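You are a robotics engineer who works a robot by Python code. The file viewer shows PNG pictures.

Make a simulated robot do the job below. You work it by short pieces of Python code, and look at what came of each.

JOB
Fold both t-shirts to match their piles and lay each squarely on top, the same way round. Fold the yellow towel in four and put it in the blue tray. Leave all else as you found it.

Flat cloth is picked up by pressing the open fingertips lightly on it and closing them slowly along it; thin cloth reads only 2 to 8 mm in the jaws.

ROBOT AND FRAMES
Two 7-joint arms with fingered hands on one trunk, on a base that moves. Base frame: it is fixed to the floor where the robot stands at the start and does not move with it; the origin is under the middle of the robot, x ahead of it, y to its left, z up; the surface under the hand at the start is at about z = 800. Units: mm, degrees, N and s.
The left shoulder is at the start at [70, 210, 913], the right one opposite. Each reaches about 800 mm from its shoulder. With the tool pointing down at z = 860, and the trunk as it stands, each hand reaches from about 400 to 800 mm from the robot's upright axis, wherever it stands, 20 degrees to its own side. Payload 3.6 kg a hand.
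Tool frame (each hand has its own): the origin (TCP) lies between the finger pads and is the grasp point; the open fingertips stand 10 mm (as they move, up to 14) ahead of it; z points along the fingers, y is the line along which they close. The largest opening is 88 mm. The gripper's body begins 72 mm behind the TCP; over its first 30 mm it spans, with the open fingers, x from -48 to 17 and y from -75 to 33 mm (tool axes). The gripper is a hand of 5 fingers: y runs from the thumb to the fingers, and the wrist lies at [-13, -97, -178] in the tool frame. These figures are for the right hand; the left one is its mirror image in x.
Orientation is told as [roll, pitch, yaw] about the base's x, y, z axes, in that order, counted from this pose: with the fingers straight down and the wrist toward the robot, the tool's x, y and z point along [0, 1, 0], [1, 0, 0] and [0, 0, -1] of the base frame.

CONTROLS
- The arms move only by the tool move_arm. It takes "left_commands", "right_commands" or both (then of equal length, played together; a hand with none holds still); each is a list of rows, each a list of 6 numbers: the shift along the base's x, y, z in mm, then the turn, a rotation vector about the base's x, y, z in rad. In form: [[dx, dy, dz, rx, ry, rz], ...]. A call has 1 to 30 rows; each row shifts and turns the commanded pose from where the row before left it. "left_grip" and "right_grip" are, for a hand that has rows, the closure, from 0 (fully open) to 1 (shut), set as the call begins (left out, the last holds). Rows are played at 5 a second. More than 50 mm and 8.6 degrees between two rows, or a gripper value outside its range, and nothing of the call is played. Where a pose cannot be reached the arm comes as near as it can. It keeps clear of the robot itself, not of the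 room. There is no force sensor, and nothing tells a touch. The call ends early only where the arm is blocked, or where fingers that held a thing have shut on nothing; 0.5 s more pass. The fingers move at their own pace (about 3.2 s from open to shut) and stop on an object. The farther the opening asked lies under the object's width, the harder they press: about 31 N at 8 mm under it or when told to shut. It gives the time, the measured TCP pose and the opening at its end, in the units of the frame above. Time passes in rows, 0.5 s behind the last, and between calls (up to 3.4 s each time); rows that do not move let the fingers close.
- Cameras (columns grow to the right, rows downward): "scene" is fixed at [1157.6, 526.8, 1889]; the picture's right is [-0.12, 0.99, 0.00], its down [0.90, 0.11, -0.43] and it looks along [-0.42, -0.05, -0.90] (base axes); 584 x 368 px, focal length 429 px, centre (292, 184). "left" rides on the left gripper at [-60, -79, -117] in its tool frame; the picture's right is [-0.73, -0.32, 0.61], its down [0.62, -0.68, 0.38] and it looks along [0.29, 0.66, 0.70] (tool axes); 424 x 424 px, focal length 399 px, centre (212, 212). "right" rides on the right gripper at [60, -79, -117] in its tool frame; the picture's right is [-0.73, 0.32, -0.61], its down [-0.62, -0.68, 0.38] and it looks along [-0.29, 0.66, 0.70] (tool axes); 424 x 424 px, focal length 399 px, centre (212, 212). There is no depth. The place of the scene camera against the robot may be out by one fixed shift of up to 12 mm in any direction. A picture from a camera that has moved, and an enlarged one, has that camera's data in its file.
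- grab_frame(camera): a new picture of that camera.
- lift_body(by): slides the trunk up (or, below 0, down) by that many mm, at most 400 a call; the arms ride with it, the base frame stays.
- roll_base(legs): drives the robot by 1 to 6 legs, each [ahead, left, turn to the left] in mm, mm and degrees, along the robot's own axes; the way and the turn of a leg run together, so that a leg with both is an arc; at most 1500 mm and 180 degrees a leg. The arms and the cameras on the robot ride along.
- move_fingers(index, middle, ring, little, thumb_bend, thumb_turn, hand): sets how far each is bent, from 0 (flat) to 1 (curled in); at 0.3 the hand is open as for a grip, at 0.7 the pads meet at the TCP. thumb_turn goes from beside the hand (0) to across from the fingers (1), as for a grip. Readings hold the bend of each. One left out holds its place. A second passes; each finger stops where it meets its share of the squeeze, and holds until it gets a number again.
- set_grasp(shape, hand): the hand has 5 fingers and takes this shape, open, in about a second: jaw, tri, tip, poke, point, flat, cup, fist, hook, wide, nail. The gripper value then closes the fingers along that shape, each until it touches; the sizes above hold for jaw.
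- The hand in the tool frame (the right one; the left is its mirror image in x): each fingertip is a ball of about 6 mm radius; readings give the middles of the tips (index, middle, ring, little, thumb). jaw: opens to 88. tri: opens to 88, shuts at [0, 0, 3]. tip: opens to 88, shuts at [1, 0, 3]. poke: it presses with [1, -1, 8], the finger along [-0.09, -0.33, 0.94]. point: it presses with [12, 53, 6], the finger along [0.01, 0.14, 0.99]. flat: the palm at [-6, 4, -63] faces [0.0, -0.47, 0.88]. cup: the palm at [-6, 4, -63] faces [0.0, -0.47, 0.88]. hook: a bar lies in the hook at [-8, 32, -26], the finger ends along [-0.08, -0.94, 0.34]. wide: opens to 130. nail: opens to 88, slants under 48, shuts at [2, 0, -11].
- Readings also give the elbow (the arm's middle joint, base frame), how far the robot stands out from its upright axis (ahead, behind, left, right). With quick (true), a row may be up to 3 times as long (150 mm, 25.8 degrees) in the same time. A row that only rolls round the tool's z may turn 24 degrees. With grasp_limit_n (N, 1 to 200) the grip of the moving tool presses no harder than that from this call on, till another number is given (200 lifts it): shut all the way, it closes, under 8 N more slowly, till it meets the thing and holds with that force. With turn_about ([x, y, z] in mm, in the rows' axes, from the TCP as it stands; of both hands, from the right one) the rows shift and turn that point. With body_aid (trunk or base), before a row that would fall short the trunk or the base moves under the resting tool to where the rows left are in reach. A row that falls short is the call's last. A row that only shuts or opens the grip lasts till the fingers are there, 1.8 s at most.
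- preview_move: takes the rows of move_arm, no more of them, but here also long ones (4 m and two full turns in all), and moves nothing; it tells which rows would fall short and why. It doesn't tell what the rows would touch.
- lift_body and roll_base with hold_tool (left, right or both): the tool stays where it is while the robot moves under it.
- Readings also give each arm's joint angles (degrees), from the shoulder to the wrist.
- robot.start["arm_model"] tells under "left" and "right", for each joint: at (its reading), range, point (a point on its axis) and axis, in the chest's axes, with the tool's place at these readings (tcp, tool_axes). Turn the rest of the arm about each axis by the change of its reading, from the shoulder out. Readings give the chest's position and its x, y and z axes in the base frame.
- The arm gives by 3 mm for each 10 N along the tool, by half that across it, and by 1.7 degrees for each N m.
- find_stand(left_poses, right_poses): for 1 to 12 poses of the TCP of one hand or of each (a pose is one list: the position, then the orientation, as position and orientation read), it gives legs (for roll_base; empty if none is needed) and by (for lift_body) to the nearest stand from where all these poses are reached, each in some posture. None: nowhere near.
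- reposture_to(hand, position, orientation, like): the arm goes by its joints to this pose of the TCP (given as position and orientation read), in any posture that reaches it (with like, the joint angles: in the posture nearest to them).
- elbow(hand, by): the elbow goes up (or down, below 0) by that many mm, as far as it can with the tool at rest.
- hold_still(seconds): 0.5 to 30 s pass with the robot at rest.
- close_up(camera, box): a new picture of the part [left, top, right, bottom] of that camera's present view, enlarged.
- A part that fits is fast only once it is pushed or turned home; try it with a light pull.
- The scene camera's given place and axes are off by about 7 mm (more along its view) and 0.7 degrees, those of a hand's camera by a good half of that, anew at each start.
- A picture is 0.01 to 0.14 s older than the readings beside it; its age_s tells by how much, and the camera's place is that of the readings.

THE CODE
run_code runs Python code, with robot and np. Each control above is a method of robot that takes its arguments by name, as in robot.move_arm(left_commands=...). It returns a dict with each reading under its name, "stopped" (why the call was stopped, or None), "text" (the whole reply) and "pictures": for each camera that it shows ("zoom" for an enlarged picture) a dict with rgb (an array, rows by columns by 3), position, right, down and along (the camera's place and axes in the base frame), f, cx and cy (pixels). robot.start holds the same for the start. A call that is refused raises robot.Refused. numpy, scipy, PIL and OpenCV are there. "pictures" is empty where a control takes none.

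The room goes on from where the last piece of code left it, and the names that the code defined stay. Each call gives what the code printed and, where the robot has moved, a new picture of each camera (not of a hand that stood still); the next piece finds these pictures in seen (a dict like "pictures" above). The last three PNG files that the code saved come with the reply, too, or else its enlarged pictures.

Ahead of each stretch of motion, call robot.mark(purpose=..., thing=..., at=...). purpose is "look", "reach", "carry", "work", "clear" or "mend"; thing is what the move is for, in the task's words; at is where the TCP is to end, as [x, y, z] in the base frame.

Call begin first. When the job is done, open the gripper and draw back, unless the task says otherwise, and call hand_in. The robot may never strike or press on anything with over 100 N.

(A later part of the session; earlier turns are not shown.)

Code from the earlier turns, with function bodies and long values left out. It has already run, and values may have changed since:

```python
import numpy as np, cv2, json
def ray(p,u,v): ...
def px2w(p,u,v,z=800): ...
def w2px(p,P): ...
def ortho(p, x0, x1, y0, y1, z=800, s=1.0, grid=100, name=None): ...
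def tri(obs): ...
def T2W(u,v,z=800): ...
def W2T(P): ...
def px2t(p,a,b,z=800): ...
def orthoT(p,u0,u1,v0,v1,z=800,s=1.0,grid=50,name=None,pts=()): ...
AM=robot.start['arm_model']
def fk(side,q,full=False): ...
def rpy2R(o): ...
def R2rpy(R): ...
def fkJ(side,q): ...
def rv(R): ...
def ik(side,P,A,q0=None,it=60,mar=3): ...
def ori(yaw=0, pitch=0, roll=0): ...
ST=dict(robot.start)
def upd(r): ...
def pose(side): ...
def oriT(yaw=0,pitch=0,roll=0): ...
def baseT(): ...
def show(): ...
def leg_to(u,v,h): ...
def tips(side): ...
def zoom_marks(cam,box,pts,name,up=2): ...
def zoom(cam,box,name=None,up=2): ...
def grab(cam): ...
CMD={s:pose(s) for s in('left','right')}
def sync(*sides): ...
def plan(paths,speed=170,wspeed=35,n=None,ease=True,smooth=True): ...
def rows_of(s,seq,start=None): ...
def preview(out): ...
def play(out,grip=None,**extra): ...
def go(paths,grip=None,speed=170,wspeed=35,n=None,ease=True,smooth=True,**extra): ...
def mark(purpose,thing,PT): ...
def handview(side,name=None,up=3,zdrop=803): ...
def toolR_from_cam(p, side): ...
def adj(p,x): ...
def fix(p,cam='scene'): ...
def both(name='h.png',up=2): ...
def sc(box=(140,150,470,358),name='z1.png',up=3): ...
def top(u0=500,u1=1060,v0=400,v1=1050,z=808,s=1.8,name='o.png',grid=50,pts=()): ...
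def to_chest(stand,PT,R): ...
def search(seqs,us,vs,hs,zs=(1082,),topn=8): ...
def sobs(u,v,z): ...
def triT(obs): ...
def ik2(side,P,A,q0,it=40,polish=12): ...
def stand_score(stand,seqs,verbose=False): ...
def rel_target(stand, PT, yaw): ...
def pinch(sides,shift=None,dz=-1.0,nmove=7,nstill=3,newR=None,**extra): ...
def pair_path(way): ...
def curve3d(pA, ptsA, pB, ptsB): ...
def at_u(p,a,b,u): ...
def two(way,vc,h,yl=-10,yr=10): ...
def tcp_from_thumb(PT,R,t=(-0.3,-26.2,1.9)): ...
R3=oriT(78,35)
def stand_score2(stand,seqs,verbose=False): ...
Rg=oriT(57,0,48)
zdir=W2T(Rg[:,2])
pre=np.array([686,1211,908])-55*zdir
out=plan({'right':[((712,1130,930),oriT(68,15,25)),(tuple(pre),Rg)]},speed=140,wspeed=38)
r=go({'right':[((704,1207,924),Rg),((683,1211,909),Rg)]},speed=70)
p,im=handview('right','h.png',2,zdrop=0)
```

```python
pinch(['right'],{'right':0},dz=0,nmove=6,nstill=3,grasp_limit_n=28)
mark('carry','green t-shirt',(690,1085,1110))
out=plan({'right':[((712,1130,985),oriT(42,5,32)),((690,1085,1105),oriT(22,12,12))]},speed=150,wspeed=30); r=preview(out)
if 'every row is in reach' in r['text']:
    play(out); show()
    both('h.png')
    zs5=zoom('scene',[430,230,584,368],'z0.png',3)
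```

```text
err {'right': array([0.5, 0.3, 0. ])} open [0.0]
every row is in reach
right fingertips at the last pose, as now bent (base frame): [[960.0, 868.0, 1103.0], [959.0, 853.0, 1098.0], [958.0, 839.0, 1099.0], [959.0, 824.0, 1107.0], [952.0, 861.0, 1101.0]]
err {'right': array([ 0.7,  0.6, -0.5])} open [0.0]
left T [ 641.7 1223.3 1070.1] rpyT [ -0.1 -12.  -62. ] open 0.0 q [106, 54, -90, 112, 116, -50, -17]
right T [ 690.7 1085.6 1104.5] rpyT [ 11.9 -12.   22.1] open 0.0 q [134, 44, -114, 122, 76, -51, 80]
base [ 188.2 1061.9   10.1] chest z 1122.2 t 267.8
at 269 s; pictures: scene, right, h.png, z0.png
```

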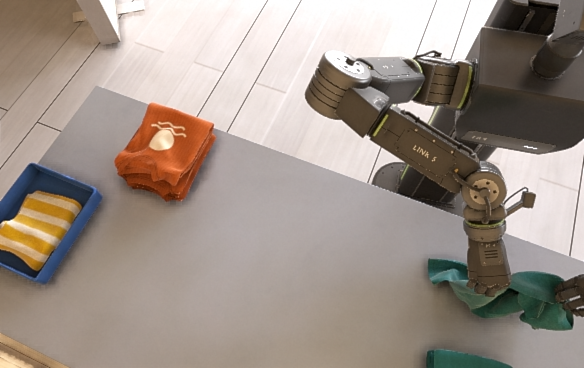

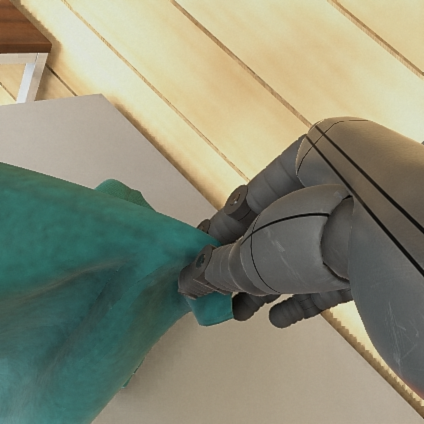

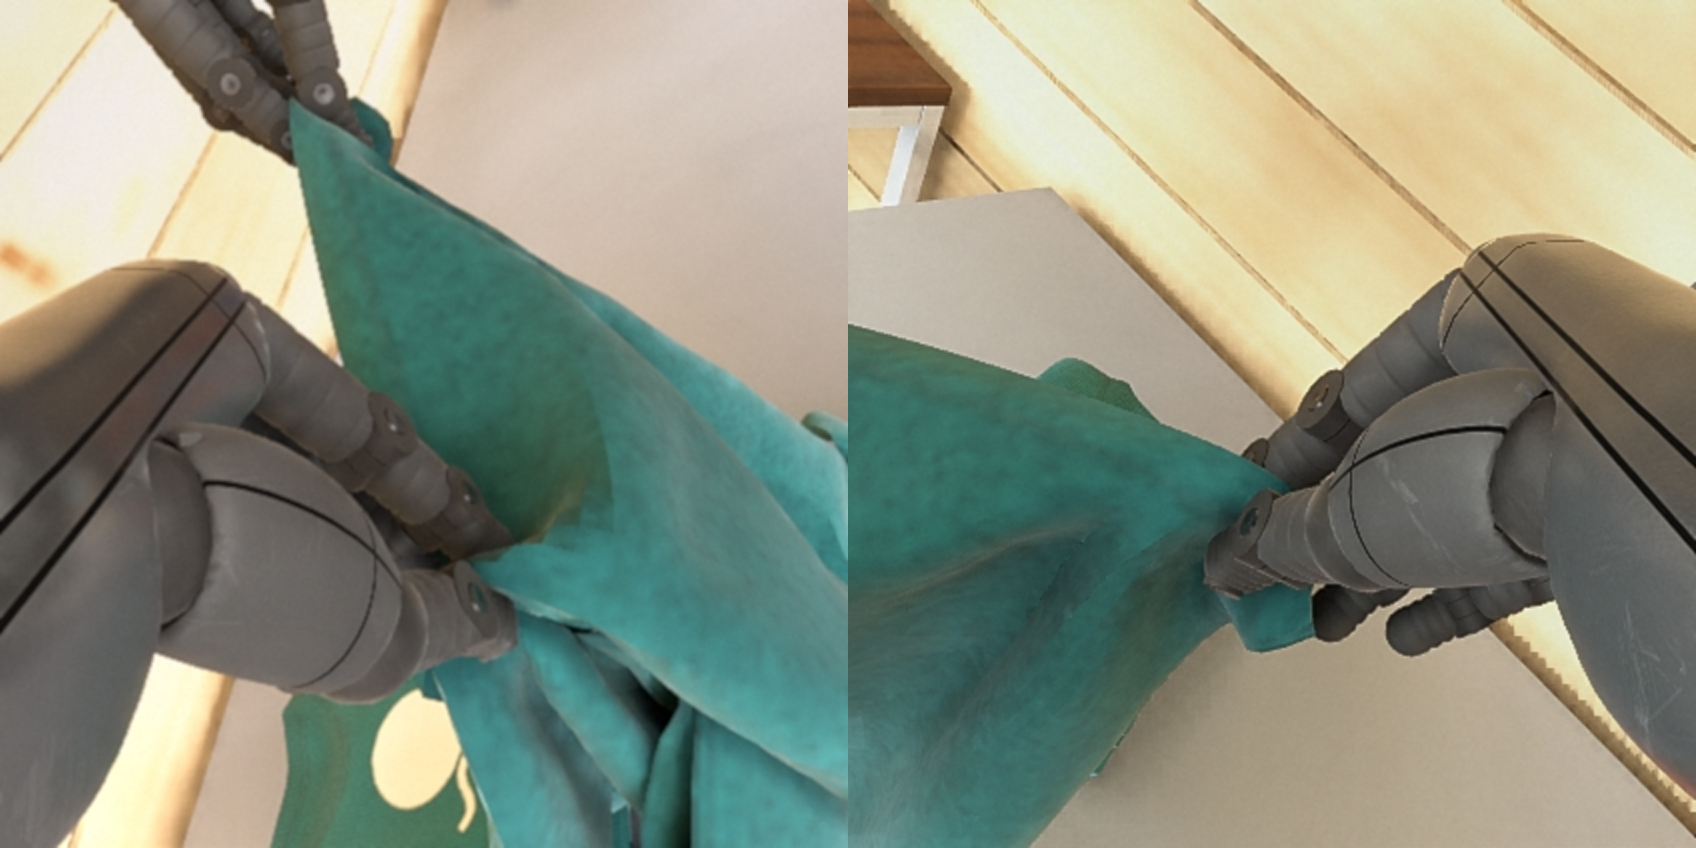

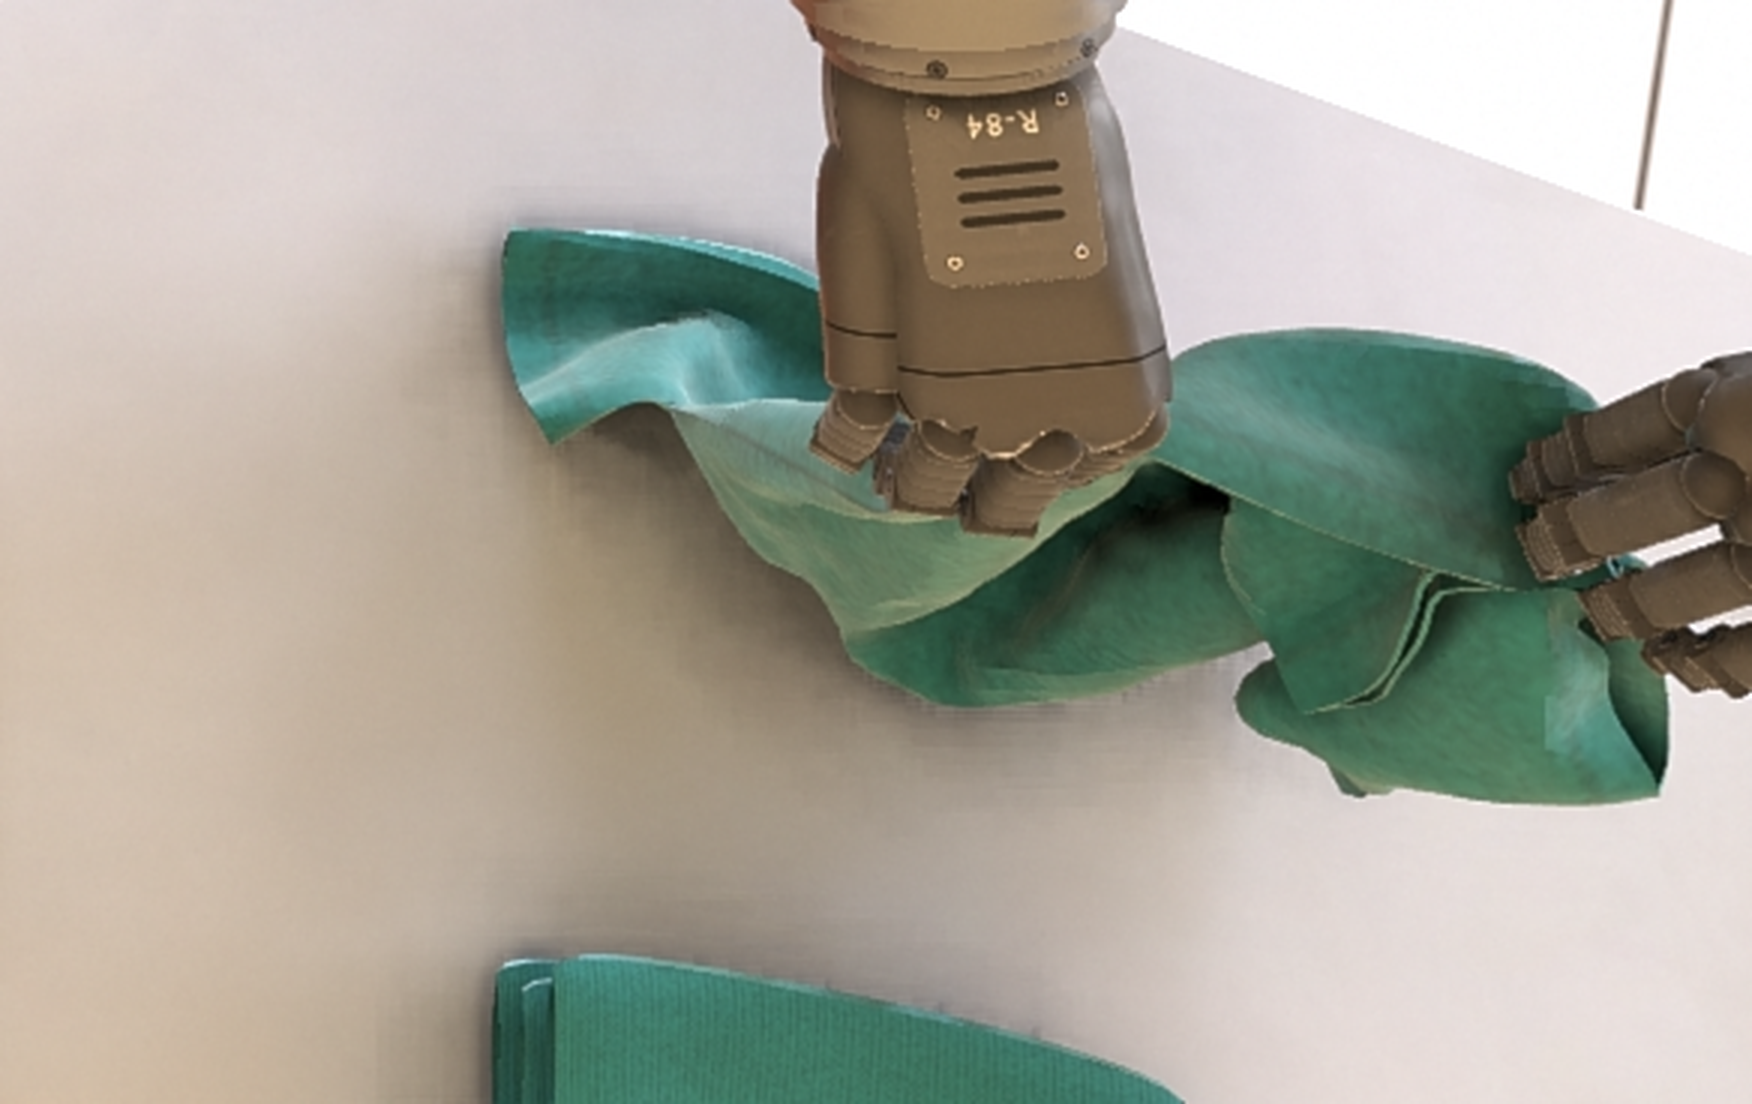

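```python
mark('clear','green t-shirt',(630,1340,1030))
RL=CMD['left'][1]; RR=CMD['right'][1]
out=plan({'left':[((641,1228,1073),RL),((640,1262,1085),RL),((630,1345,1030),oriT(-50,15))],'right':[((690,1085,1106),RR),((690,1083,1110),RR),((690,1075,1125),oriT(15,20,8))]},n=12,ease=False)
# hold the first rows still while the fingers open
for s in out: out[s]=[CMD[s]]*4+out[s]
r=preview(out)
if 'every row is in reach' in r['text']:
    play(out,grip={'left':0.5})
    mark('carry','green t-shirt',(720,820,1270))
    upd(robot.lift_body(by=145)); sync()
    upd(robot.roll_base(legs=[leg_to(190,830,0)])); sync(); show()
    both('h.png')
    zs5=zoom('scene',[250,150,584,368],'z0.png',3)
```

```text
every row is in reach
left fingertips at the last pose, as now bent (base frame): [[963.0, 1121.0, 1027.0], [977.0, 1128.0, 1026.0], [987.0, 1138.0, 1029.0], [997.0, 1145.0, 1040.0], [965.0, 1134.0, 1025.0]]
right fingertips at the last pose, as now bent (base frame): [[960.0, 858.0, 1123.0], [954.0, 842.0, 1120.0], [953.0, 829.0, 1121.0], [951.0, 815.0, 1130.0], [951.0, 853.0, 1121.0]]
err {'left': array([-0.7, -0.1, -0.5]), 'right': array([0.2, 1. , 0.3])} open [44.0, 0.0]
left T [ 673.6 1033.7 1175.5] rpyT [ -0.1 -15.  -59.7] open 44.0 q [101, 74, -92, 114, 116, -48, -26]
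right T [ 687.5  758.5 1270. ] rpyT [  7.9 -19.9   5.4] open 0.0 q [138, 42, -115, 127, 65, -60, 93]
base [190.8 833.    0.2] chest z 1266.1 t 278.9
at 282 s; pictures: scene, right, left, h.png, z0.png
```

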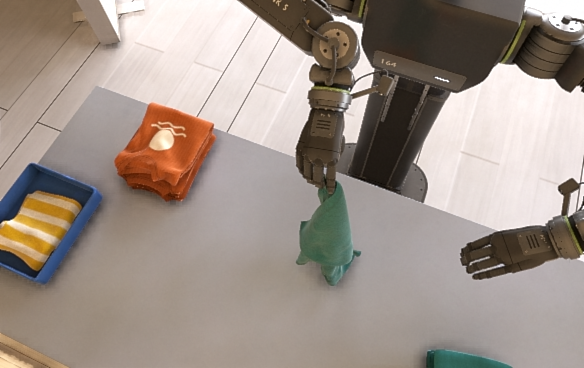

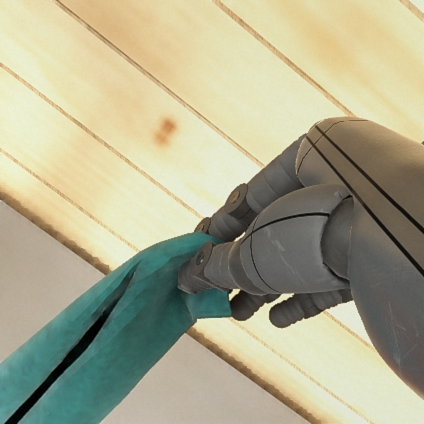

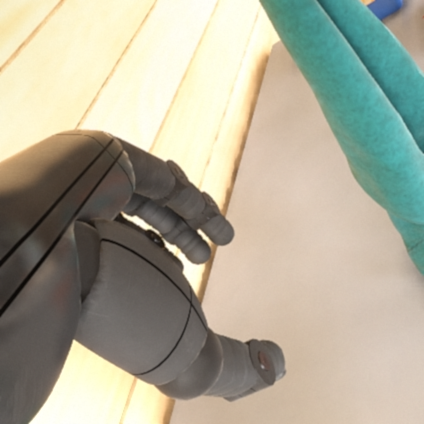

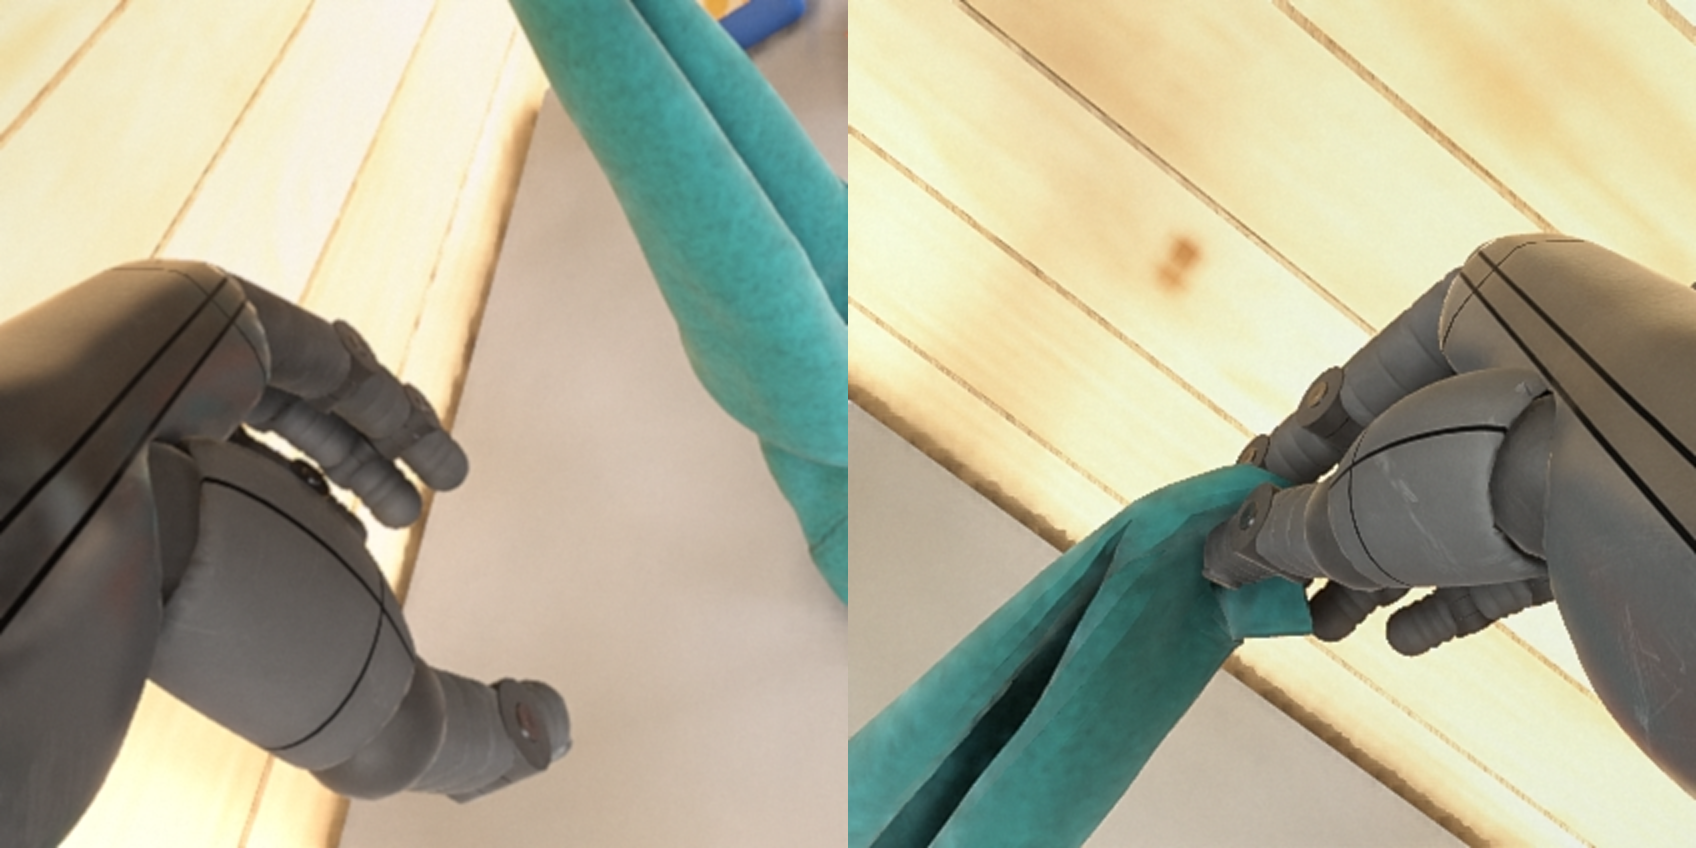

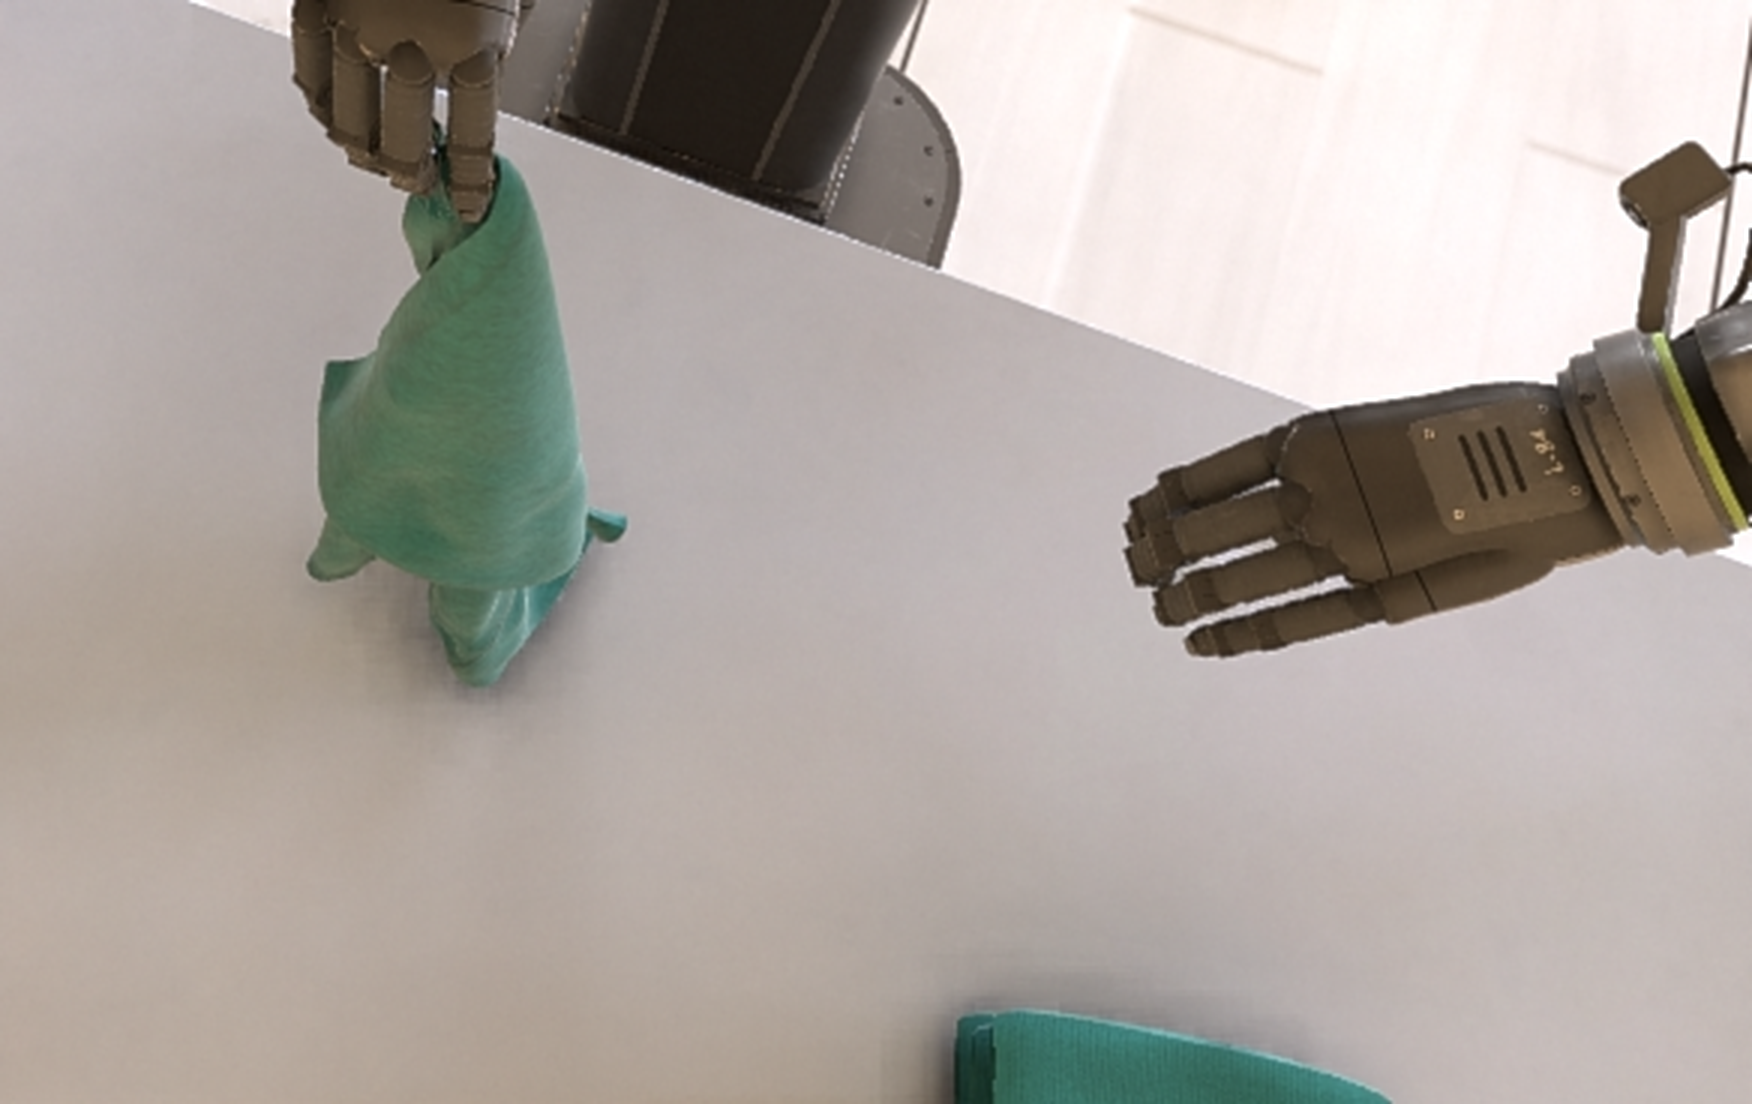

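```python
zs6=zoom('scene',[270,170,400,295],'z0.png',3)
print(zs6['rgb'].shape)
for z in (900,950,1000,1050): print(z,px2t(zs5,328/3,362/3,z),px2t(zs5,310/3,575/3,z),px2t(zs5,625/3,520/3,z-100))
zL6=zoom('left',[230,0,424,320],'z1.png',2)
```

```text
(368, 584, 3)
900 [636.3 700.3 900. ] [736.3 731.5 900. ] [623.4 861.7 800. ]
950 [653.7 706.2 950. ] [748.6 735.7 950. ] [639.7 859.6 850. ]
1000 [ 671.1  712.1 1000. ] [ 760.9  740.  1000. ] [656.1 857.5 900. ]
1050 [ 688.4  717.9 1050. ] [ 773.2  744.3 1050. ] [672.5 855.4 950. ]
at 284 s; pictures: z0.png, z1.png
```

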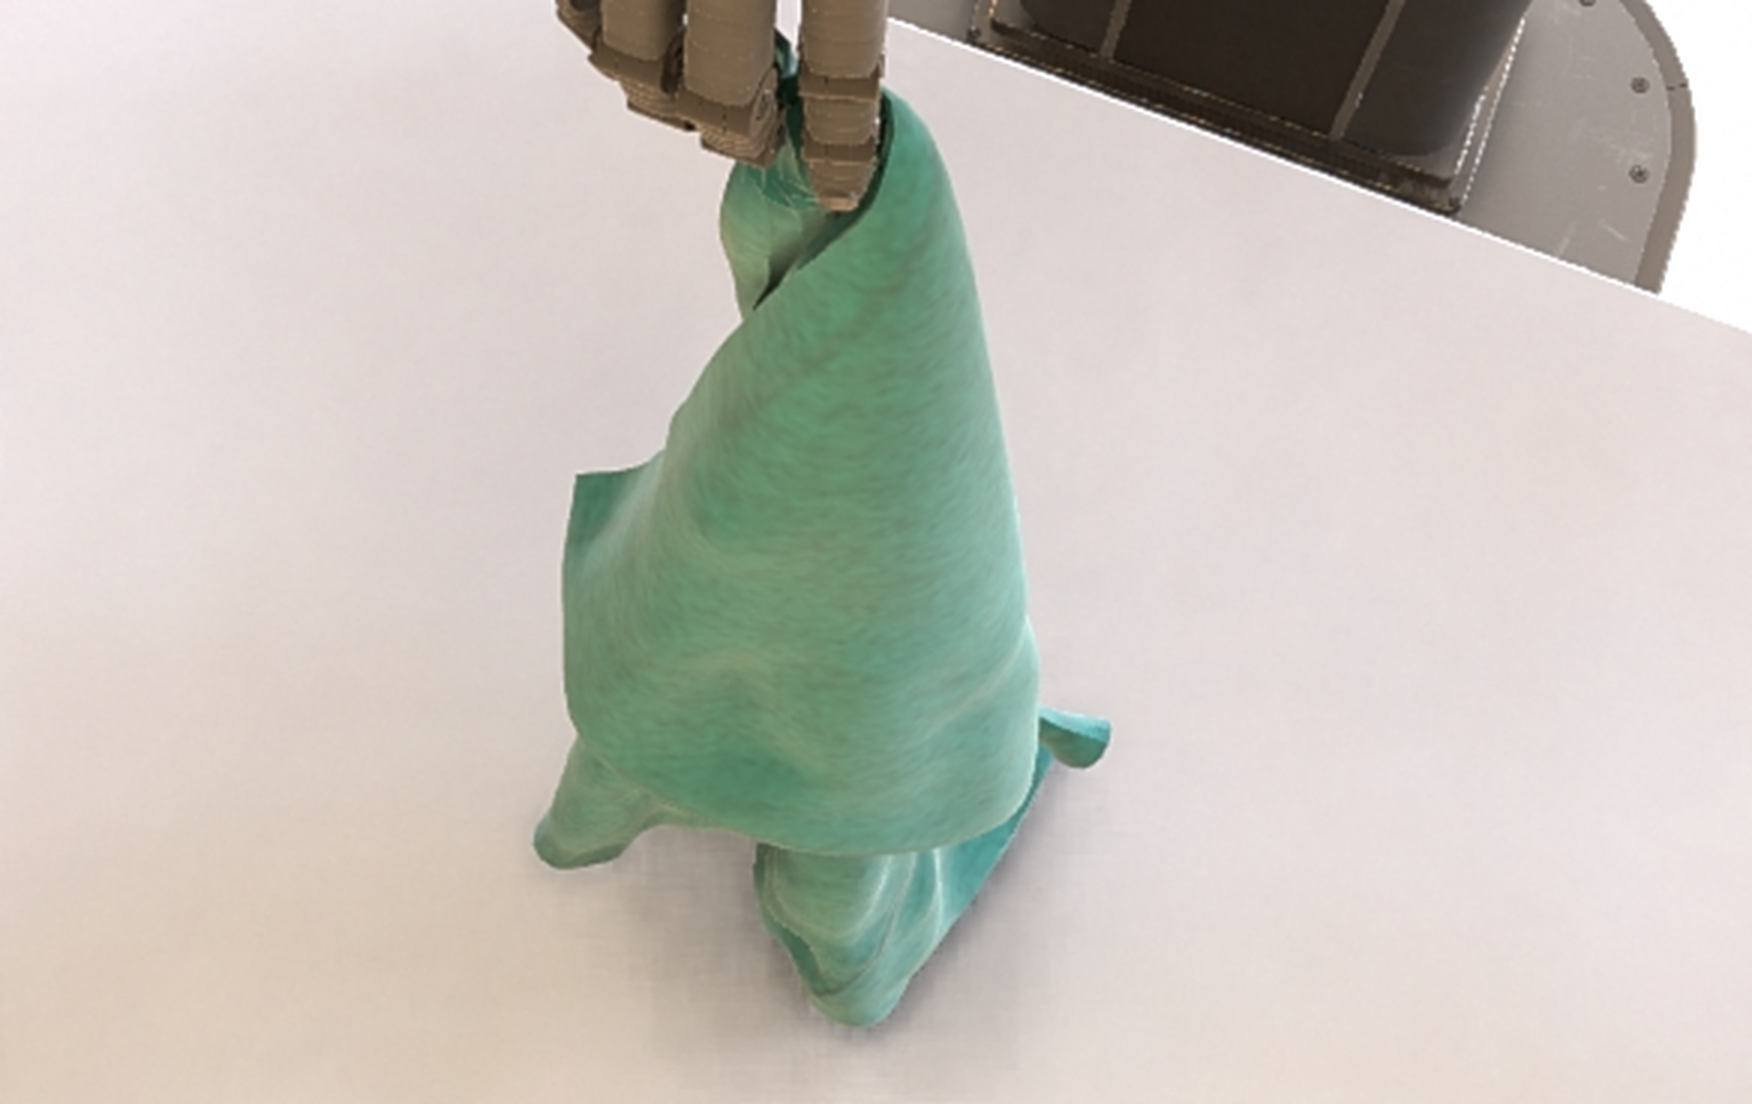

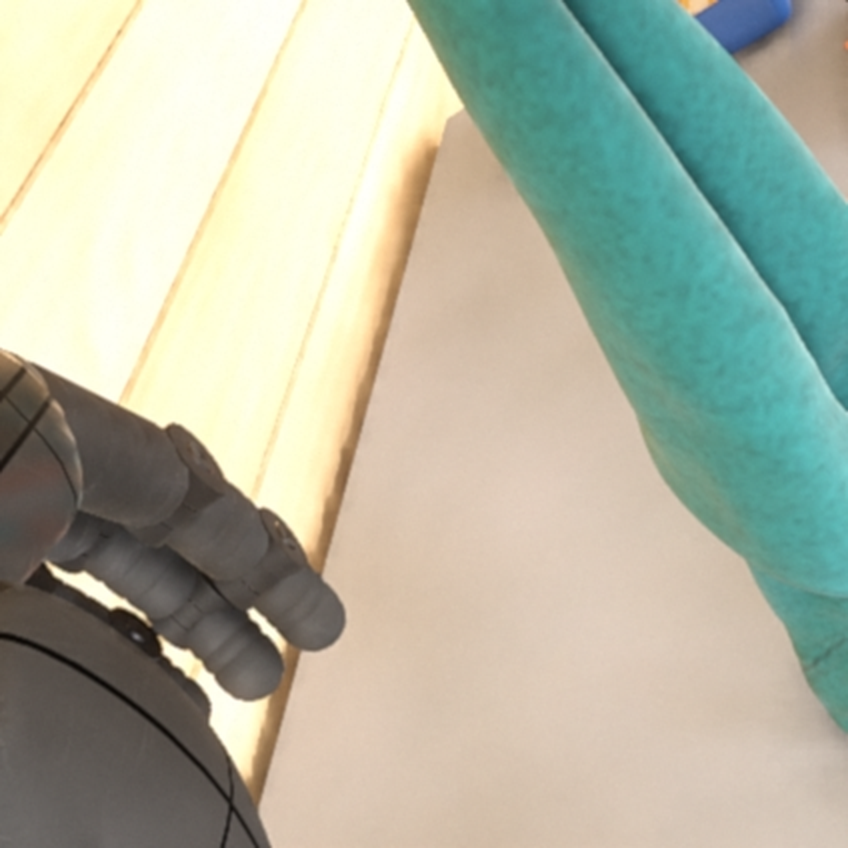

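```python
print(ST["right joints allow a turn about the tool's z of"], ST['trunk travel left (down, up)'])
out=plan({'right':[((790,770,1320),oriT(45,20,4)),((850,780,1335),oriT(82,18,0))]},speed=120,wspeed=30); r=preview(out)
for st in [(191,833,0,1266),(191,833,0,1330),(230,833,0,1266)]:
    print(st)
    stand_score2(st,{'right':[((790,770,1320),oriT(45,20,4)),((850,780,1335),oriT(82,18,0)),((700,780,1130),oriT(82,10,0)),((600,780,1000),oriT(82,5,0)),((520,780,890),oriT(82,0,0))],'left':[((700,900,950),oriT(-70,5)),((740,700,810),oriT(-85,0))]},True)
```

```text
[110.0, -140.0] [-802.0, 138.0]
right hand would fall short: row 14 (row 14: joint 6 at its end (1 is at the shoulder); short by 4.0 mm and 3.0 degrees; the last pose is in reach with the trunk moved by 50.0 mm; with body_aid the robot looks for a place from which the rows are in reach)
right fingertips at the last pose, as now bent (base frame): [[1026.0, 536.0, 1332.0], [1037.0, 522.0, 1332.0], [1049.0, 516.0, 1334.0], [1060.0, 509.0, 1345.0], [1026.0, 527.0, 1332.0]]
(191, 833, 0, 1266)
right [ 790  770 1320] [116.  39. -95.  86. 110. -46.   4.] 35
right (850, 780, 1335) FAIL 14.48112023524657
(191, 833, 0, 1330)
right [ 790  770 1320] [ 116.   41. -105.   93.  109.  -35.    6.] 42
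right [ 850  780 1335] [ 108.   11. -108.   26.  161.  -78.  -69.] 3
right [ 700  780 1130] [  96.   42. -105.   98.  124.  -39.  -45.] 40
right [ 600  780 1000] [  77.   47. -106.  114.   85.  -30.  -20.] 30
right [520 780 890] [ 46.  46. -92. 115.  53. -37. -10.] 29
left [700 900 950] [ 63.  40. -91.  90.  88. -33. -28.] 48
left (740, 700, 810) FAIL 61.80454404615266
(230, 833, 0, 1266)
right [ 790  770 1320] [119.  44. -96.  97. 106. -45.  12.] 36
right [ 850  780 1335] [110.  20. -86.  42. 140. -78. -54.] 3
right [ 700  780 1130] [ 96.  48. -94. 109. 116. -47. -30.] 34
right [ 600  780 1000] [ 79.  53. -99. 128.  80. -39.  -8.] 16
right [520 780 890] [ 56.  51. -99. 131.  46. -42.   6.] 13
left [700 900 950] [ 70.  47. -93. 107.  80. -37. -12.] 37
left [740 700 810] [ 59.  -4. -92.  43.  98. -40. -51.] 11
at 284 s; pictures: scene
```

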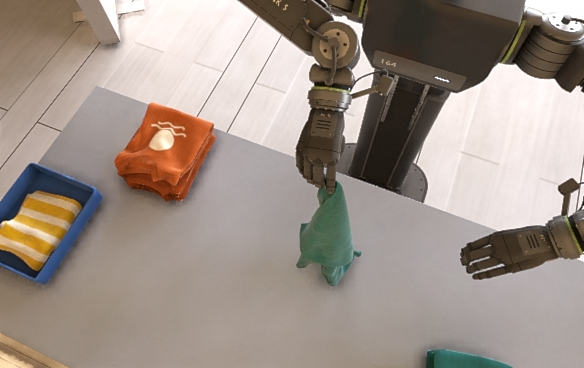

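```python
mark('carry','green t-shirt',(520,820,900))
out=plan({'right':[((760,785,1315),oriT(42,16,4)),((815,815,1322),oriT(82,8,0))]},speed=120,wspeed=30); r=preview(out)
if 'every row is in reach' in r['text']:
    play(out); show()
    both('h.png')
    zs6=zoom('scene',[280,220,430,368],'z0.png',3)
```

```text
every row is in reach
right fingertips at the last pose, as now bent (base frame): [[1001.0, 578.0, 1318.0], [1012.0, 564.0, 1319.0], [1024.0, 559.0, 1321.0], [1036.0, 553.0, 1332.0], [1001.0, 569.0, 1319.0]]
err {'right': array([-0.7,  1.9, -0.3])} open [0.0]
left T [ 673.8 1035.9 1175. ] rpyT [ -0.2 -15.  -59.7] open 44.0 q [101, 74, -92, 114, 116, -48, -26]
right T [ 814.3  816.9 1321.7] rpyT [-0.2 -7.8 81.9] open 0.0 q [118, 8, -110, 33, 155, -79, -57]
base [190.9 833.1   0.2] chest z 1266.6 t 288.4
at 289 s; pictures: scene, right, h.png, z0.png
```

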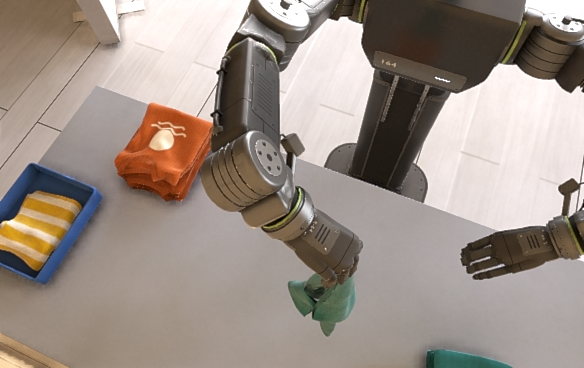

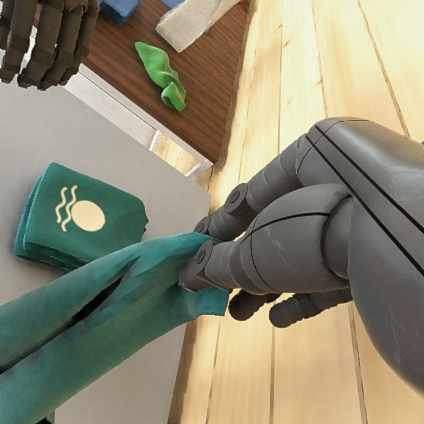

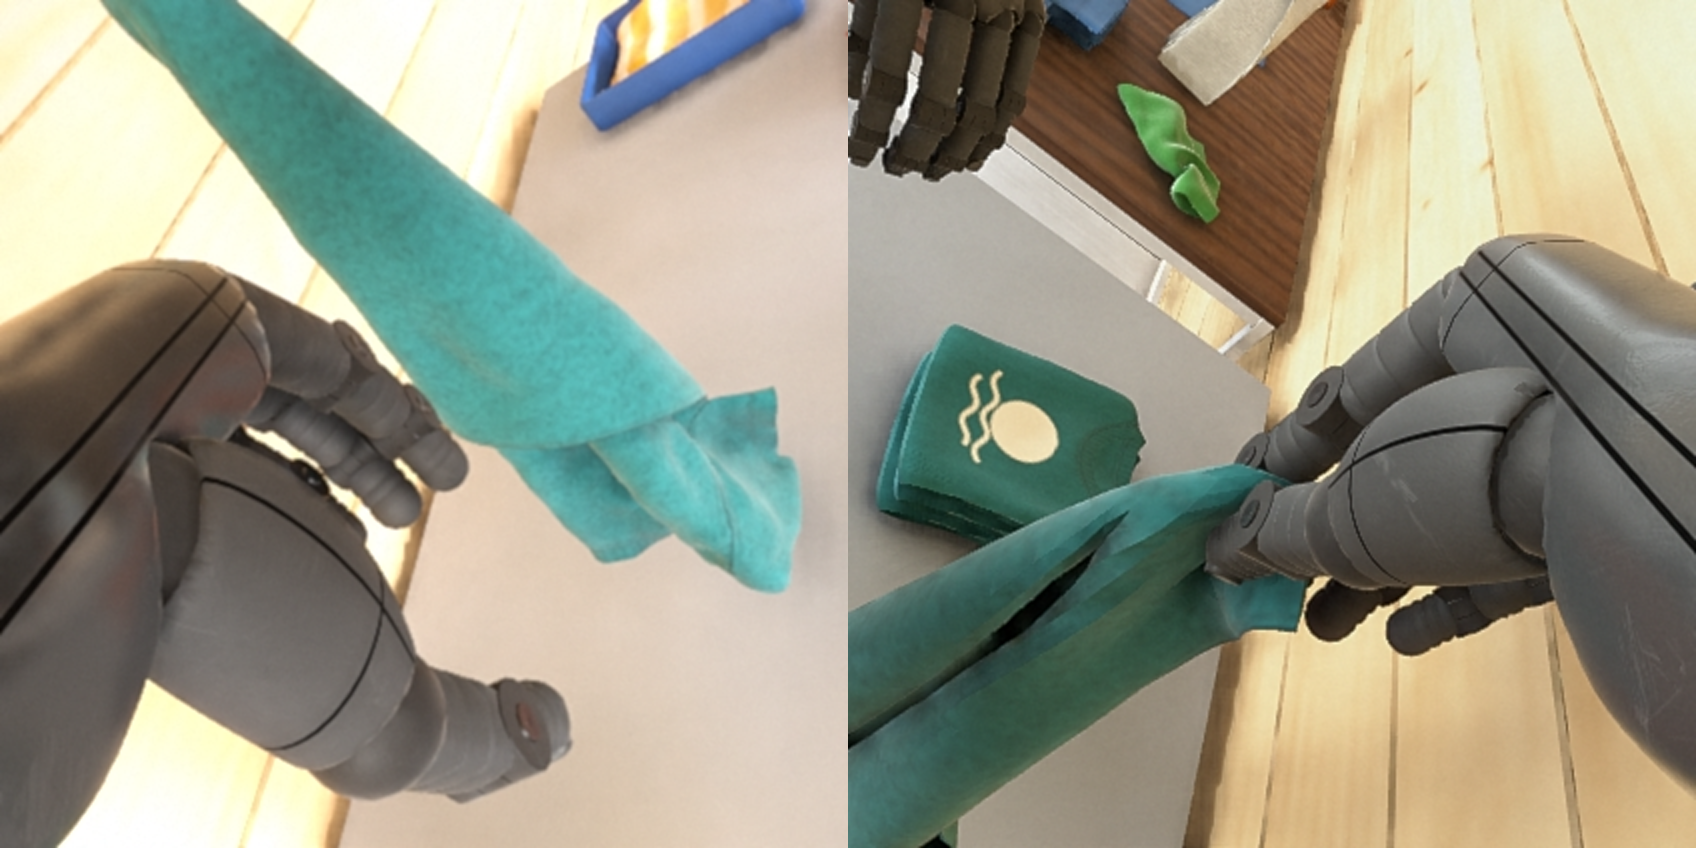

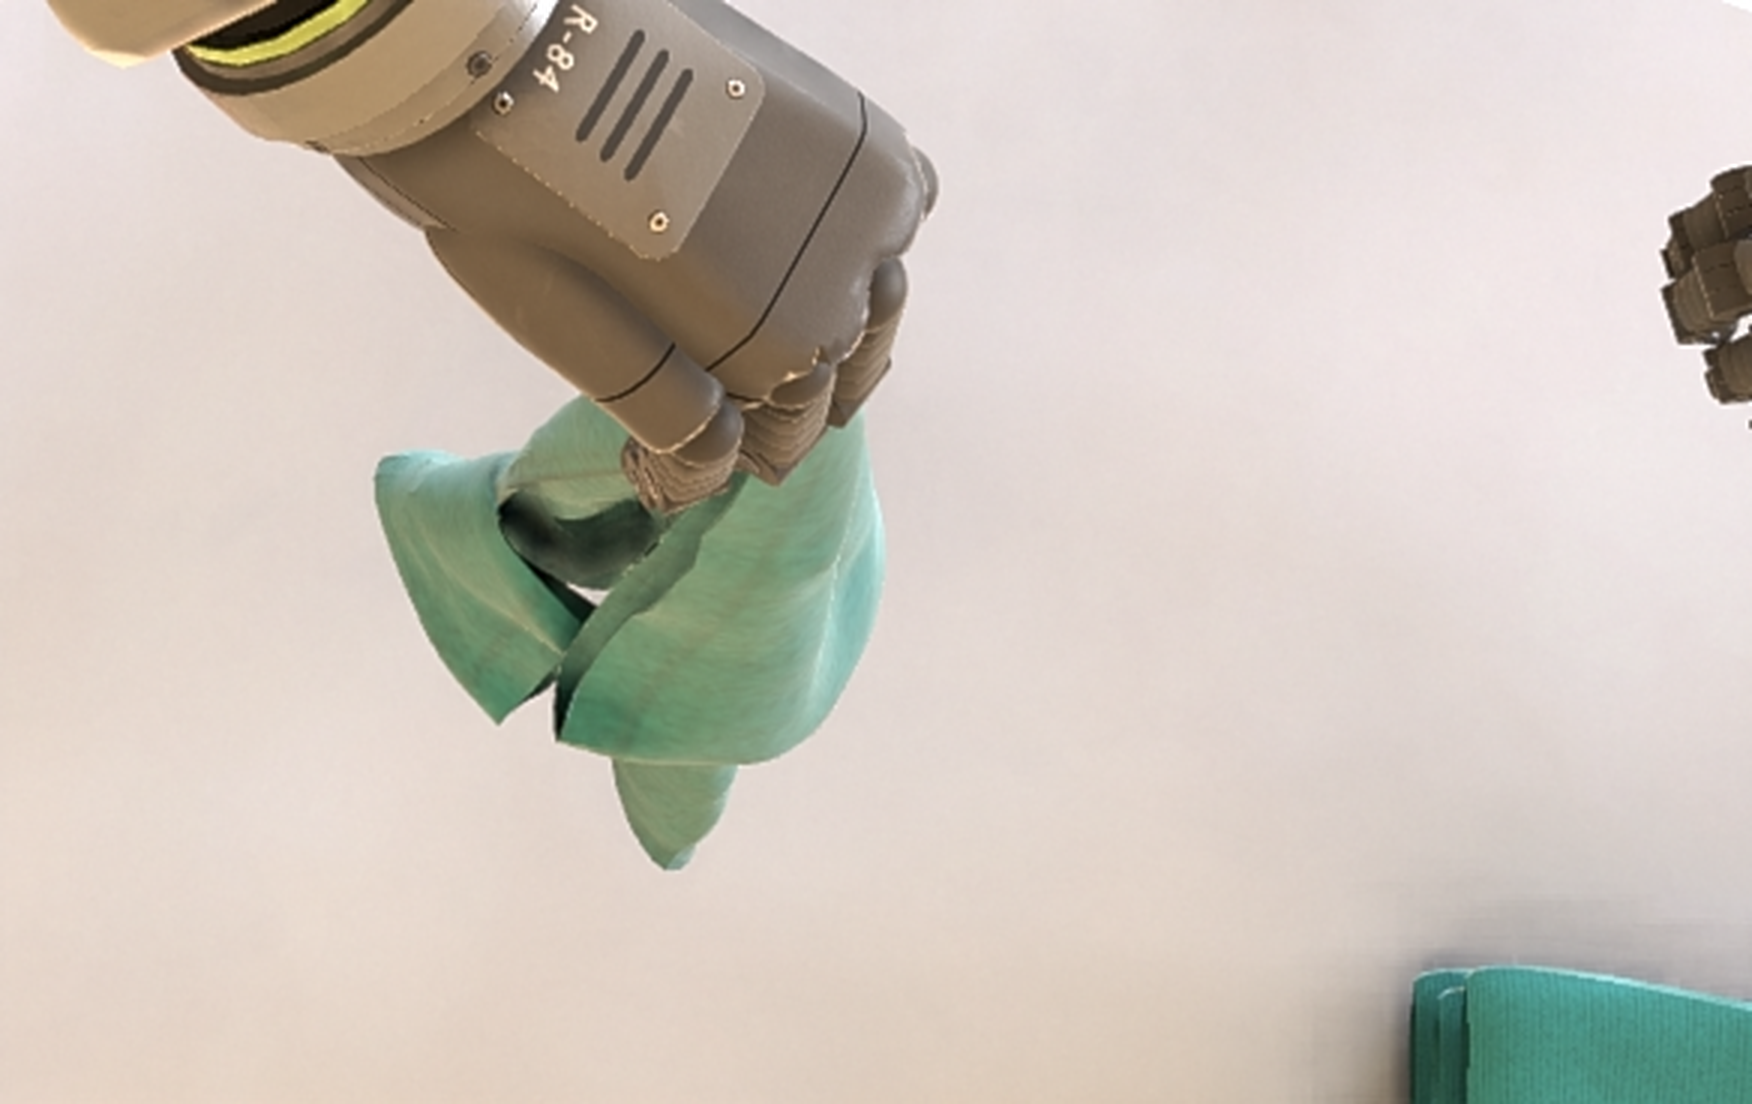

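```python
pS=zoom('scene',[280,220,430,368],'z0.png',3); pL=grab('left')
for z in (980,1020,1060): print(z,px2t(zs6,558/3,740/3,z),px2t(zs6,500/3,722/3,z-60))
def seq_interp(a,b,n):
    out=[]
    for t in np.linspace(0,1,n+1)[1:]:
        x=np.array(a)*(1-t)+np.array(b)*t
        out.append((tuple(x[:3]),oriT(*x[3:])))
    return out
res=[]
for ah in (400,460,520):
  for lat in (-160,-60,40):
    for yaw in (130,150):
      for pt in (-5,-25):
        sq=seq_interp((814,817,1322,82,8,0),(191+ah,833+lat,1325,yaw,pt,0),4)
        sc_=stand_score2((191,833,0,1400),{'right':sq[1:]})
        res.append((round(sc_),ah,lat,yaw,pt))
res.sort(reverse=True); print(res)
```

```text
980 [852.5 806.1 980. ] [845.8 788.  920. ]
1020 [ 858.1  806.6 1020. ] [851.3 789.2 960. ]
1060 [ 863.7  807.  1060. ] [ 856.9  790.3 1000. ]
[(11, 400, 40, 130, -5), (11, 400, 40, 130, -25), (9, 400, -60, 130, -5), (9, 400, -60, 130, -25), (8, 400, -160, 130, -25), (6, 460, 40, 130, -25), (6, 460, -60, 130, -25), (6, 400, 40, 150, -25), (6, 400, -60, 150, -25), (5, 460, -160, 130, -25), (4, 460, 40, 130, -5), (4, 400, -160, 150, -25), (3, 520, 40, 130, -25), (3, 520, -60, 130, -25), (3, 520, -160, 130, -25), (3, 460, 40, 150, -25), (3, 460, -60, 150, -25), (3, 460, -60, 130, -5), (3, 460, -160, 150, -25), (3, 460, -160, 130, -5), (3, 400, 40, 150, -5), (3, 400, -60, 150, -5), (3, 400, -160, 130, -5), (-103, 520, 40, 130, -5), (-104, 520, -60, 130, -5), (-104, 400, -160, 150, -5), (-105, 460, -160, 150, -5), (-107, 520, -60, 150, -25), (-108, 520, 40, 150, -25), (-108, 460, 40, 150, -5), (-109, 520, -160, 150, -25), (-111, 520, 40, 150, -5), (-111, 520, -160, 130, -5), (-111, 460, -60, 150, -5), (-113, 520, -60, 150, -5), (-116, 520, -160, 150, -5)]
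at 289 s; pictures: z0.png
```

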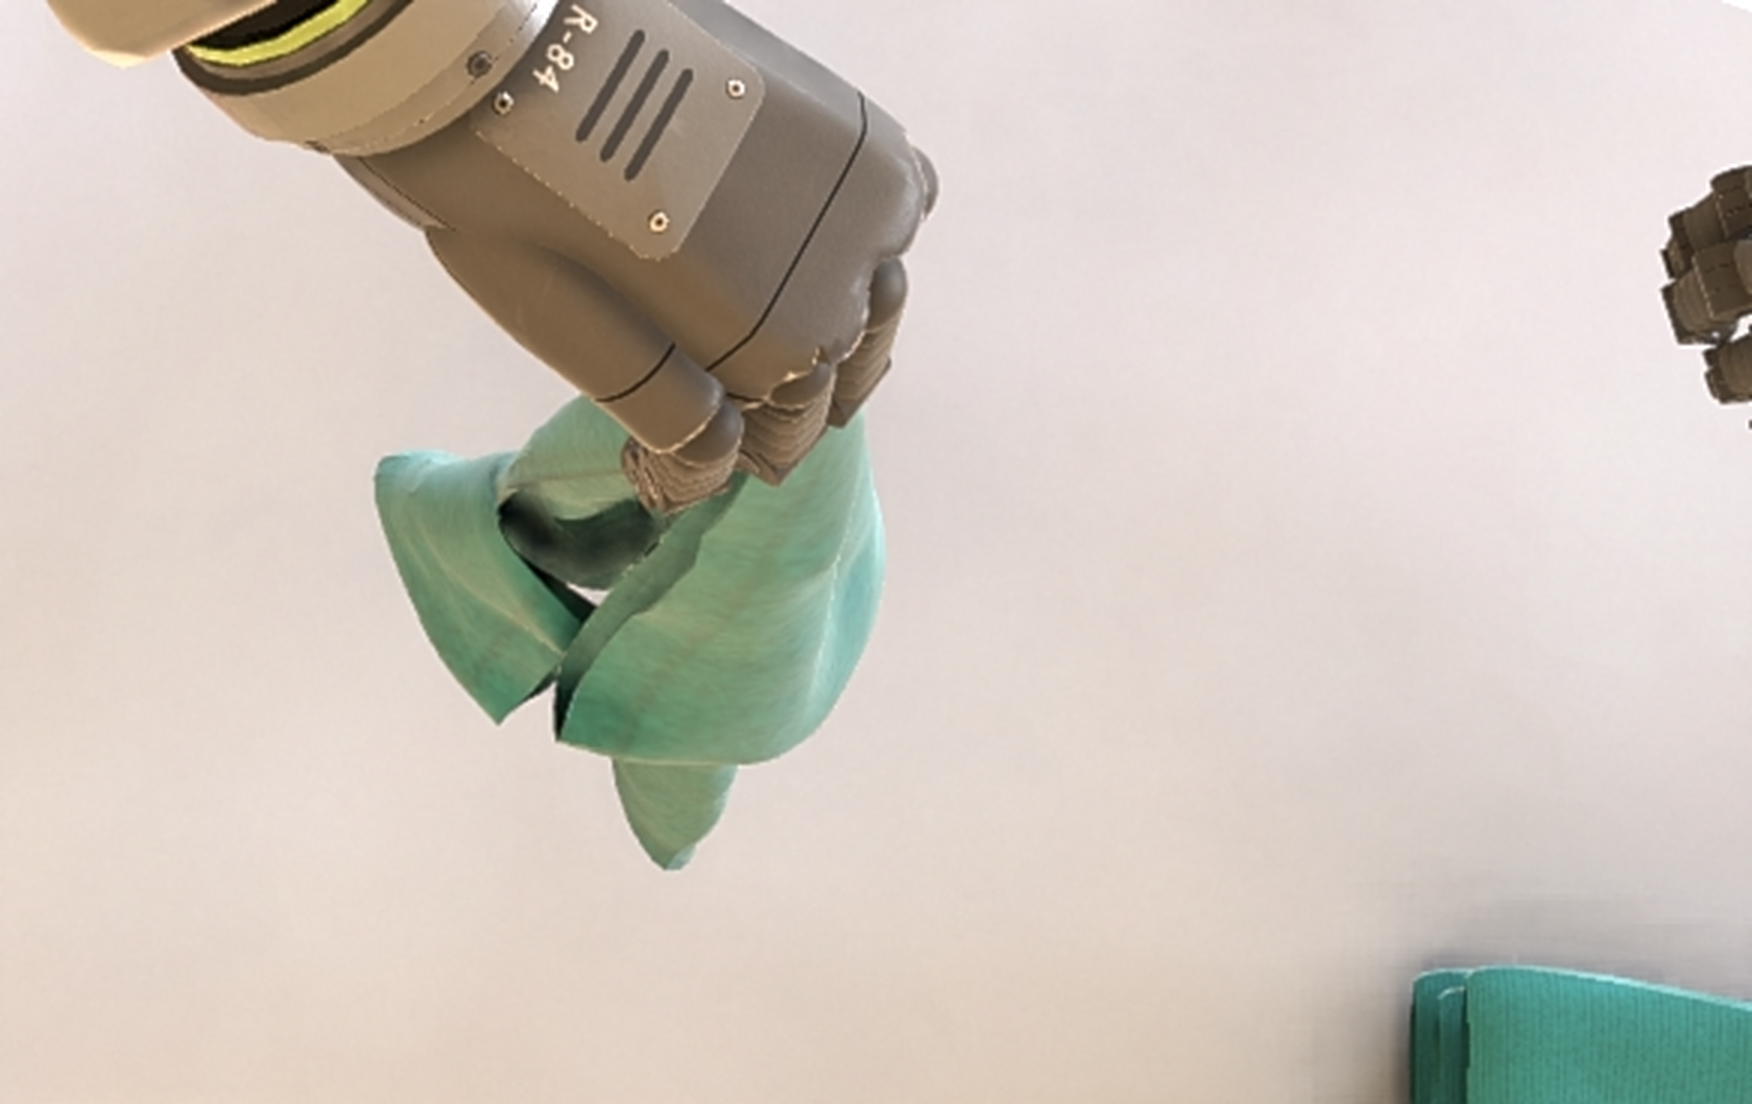

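```python
mark('reach','green t-shirt hem corner',(625,875,1045))
upd(robot.lift_body(by=132,hold_tool='both')); sync(); show()
out=plan({'right':[((700,830,1335),oriT(102,-5,0)),((595,850,1340),oriT(135,-18,0))],'left':[((690,1030,1140),oriT(-68,10,-18)),((690,1000,1095),oriT(-76,3,-38))]},speed=110,wspeed=24); print(len(out['right'])); r=preview(out)
```

```text
left T [ 674.1 1036.1 1174.5] rpyT [ -0.2 -15.  -59.7] open 44.0 q [86, 73, -100, 114, 113, -31, -37]
right T [ 814.   816.8 1320.8] rpyT [-0.1 -7.9 81.9] open 0.0 q [111, 18, -115, 57, 154, -59, -60]
base [190.9 833.1   0.2] chest z 1397.1 t 291.3
15
every row is in reach
left fingertips at the last pose, as now bent (base frame): [[925.0, 751.0, 1098.0], [936.0, 750.0, 1089.0], [949.0, 750.0, 1083.0], [965.0, 747.0, 1083.0], [930.0, 808.0, 1092.0]]
right fingertips at the last pose, as now bent (base frame): [[794.0, 661.0, 1334.0], [811.0, 663.0, 1339.0], [822.0, 670.0, 1340.0], [831.0, 680.0, 1351.0], [800.0, 658.0, 1338.0]]
at 291 s; pictures: scene
```

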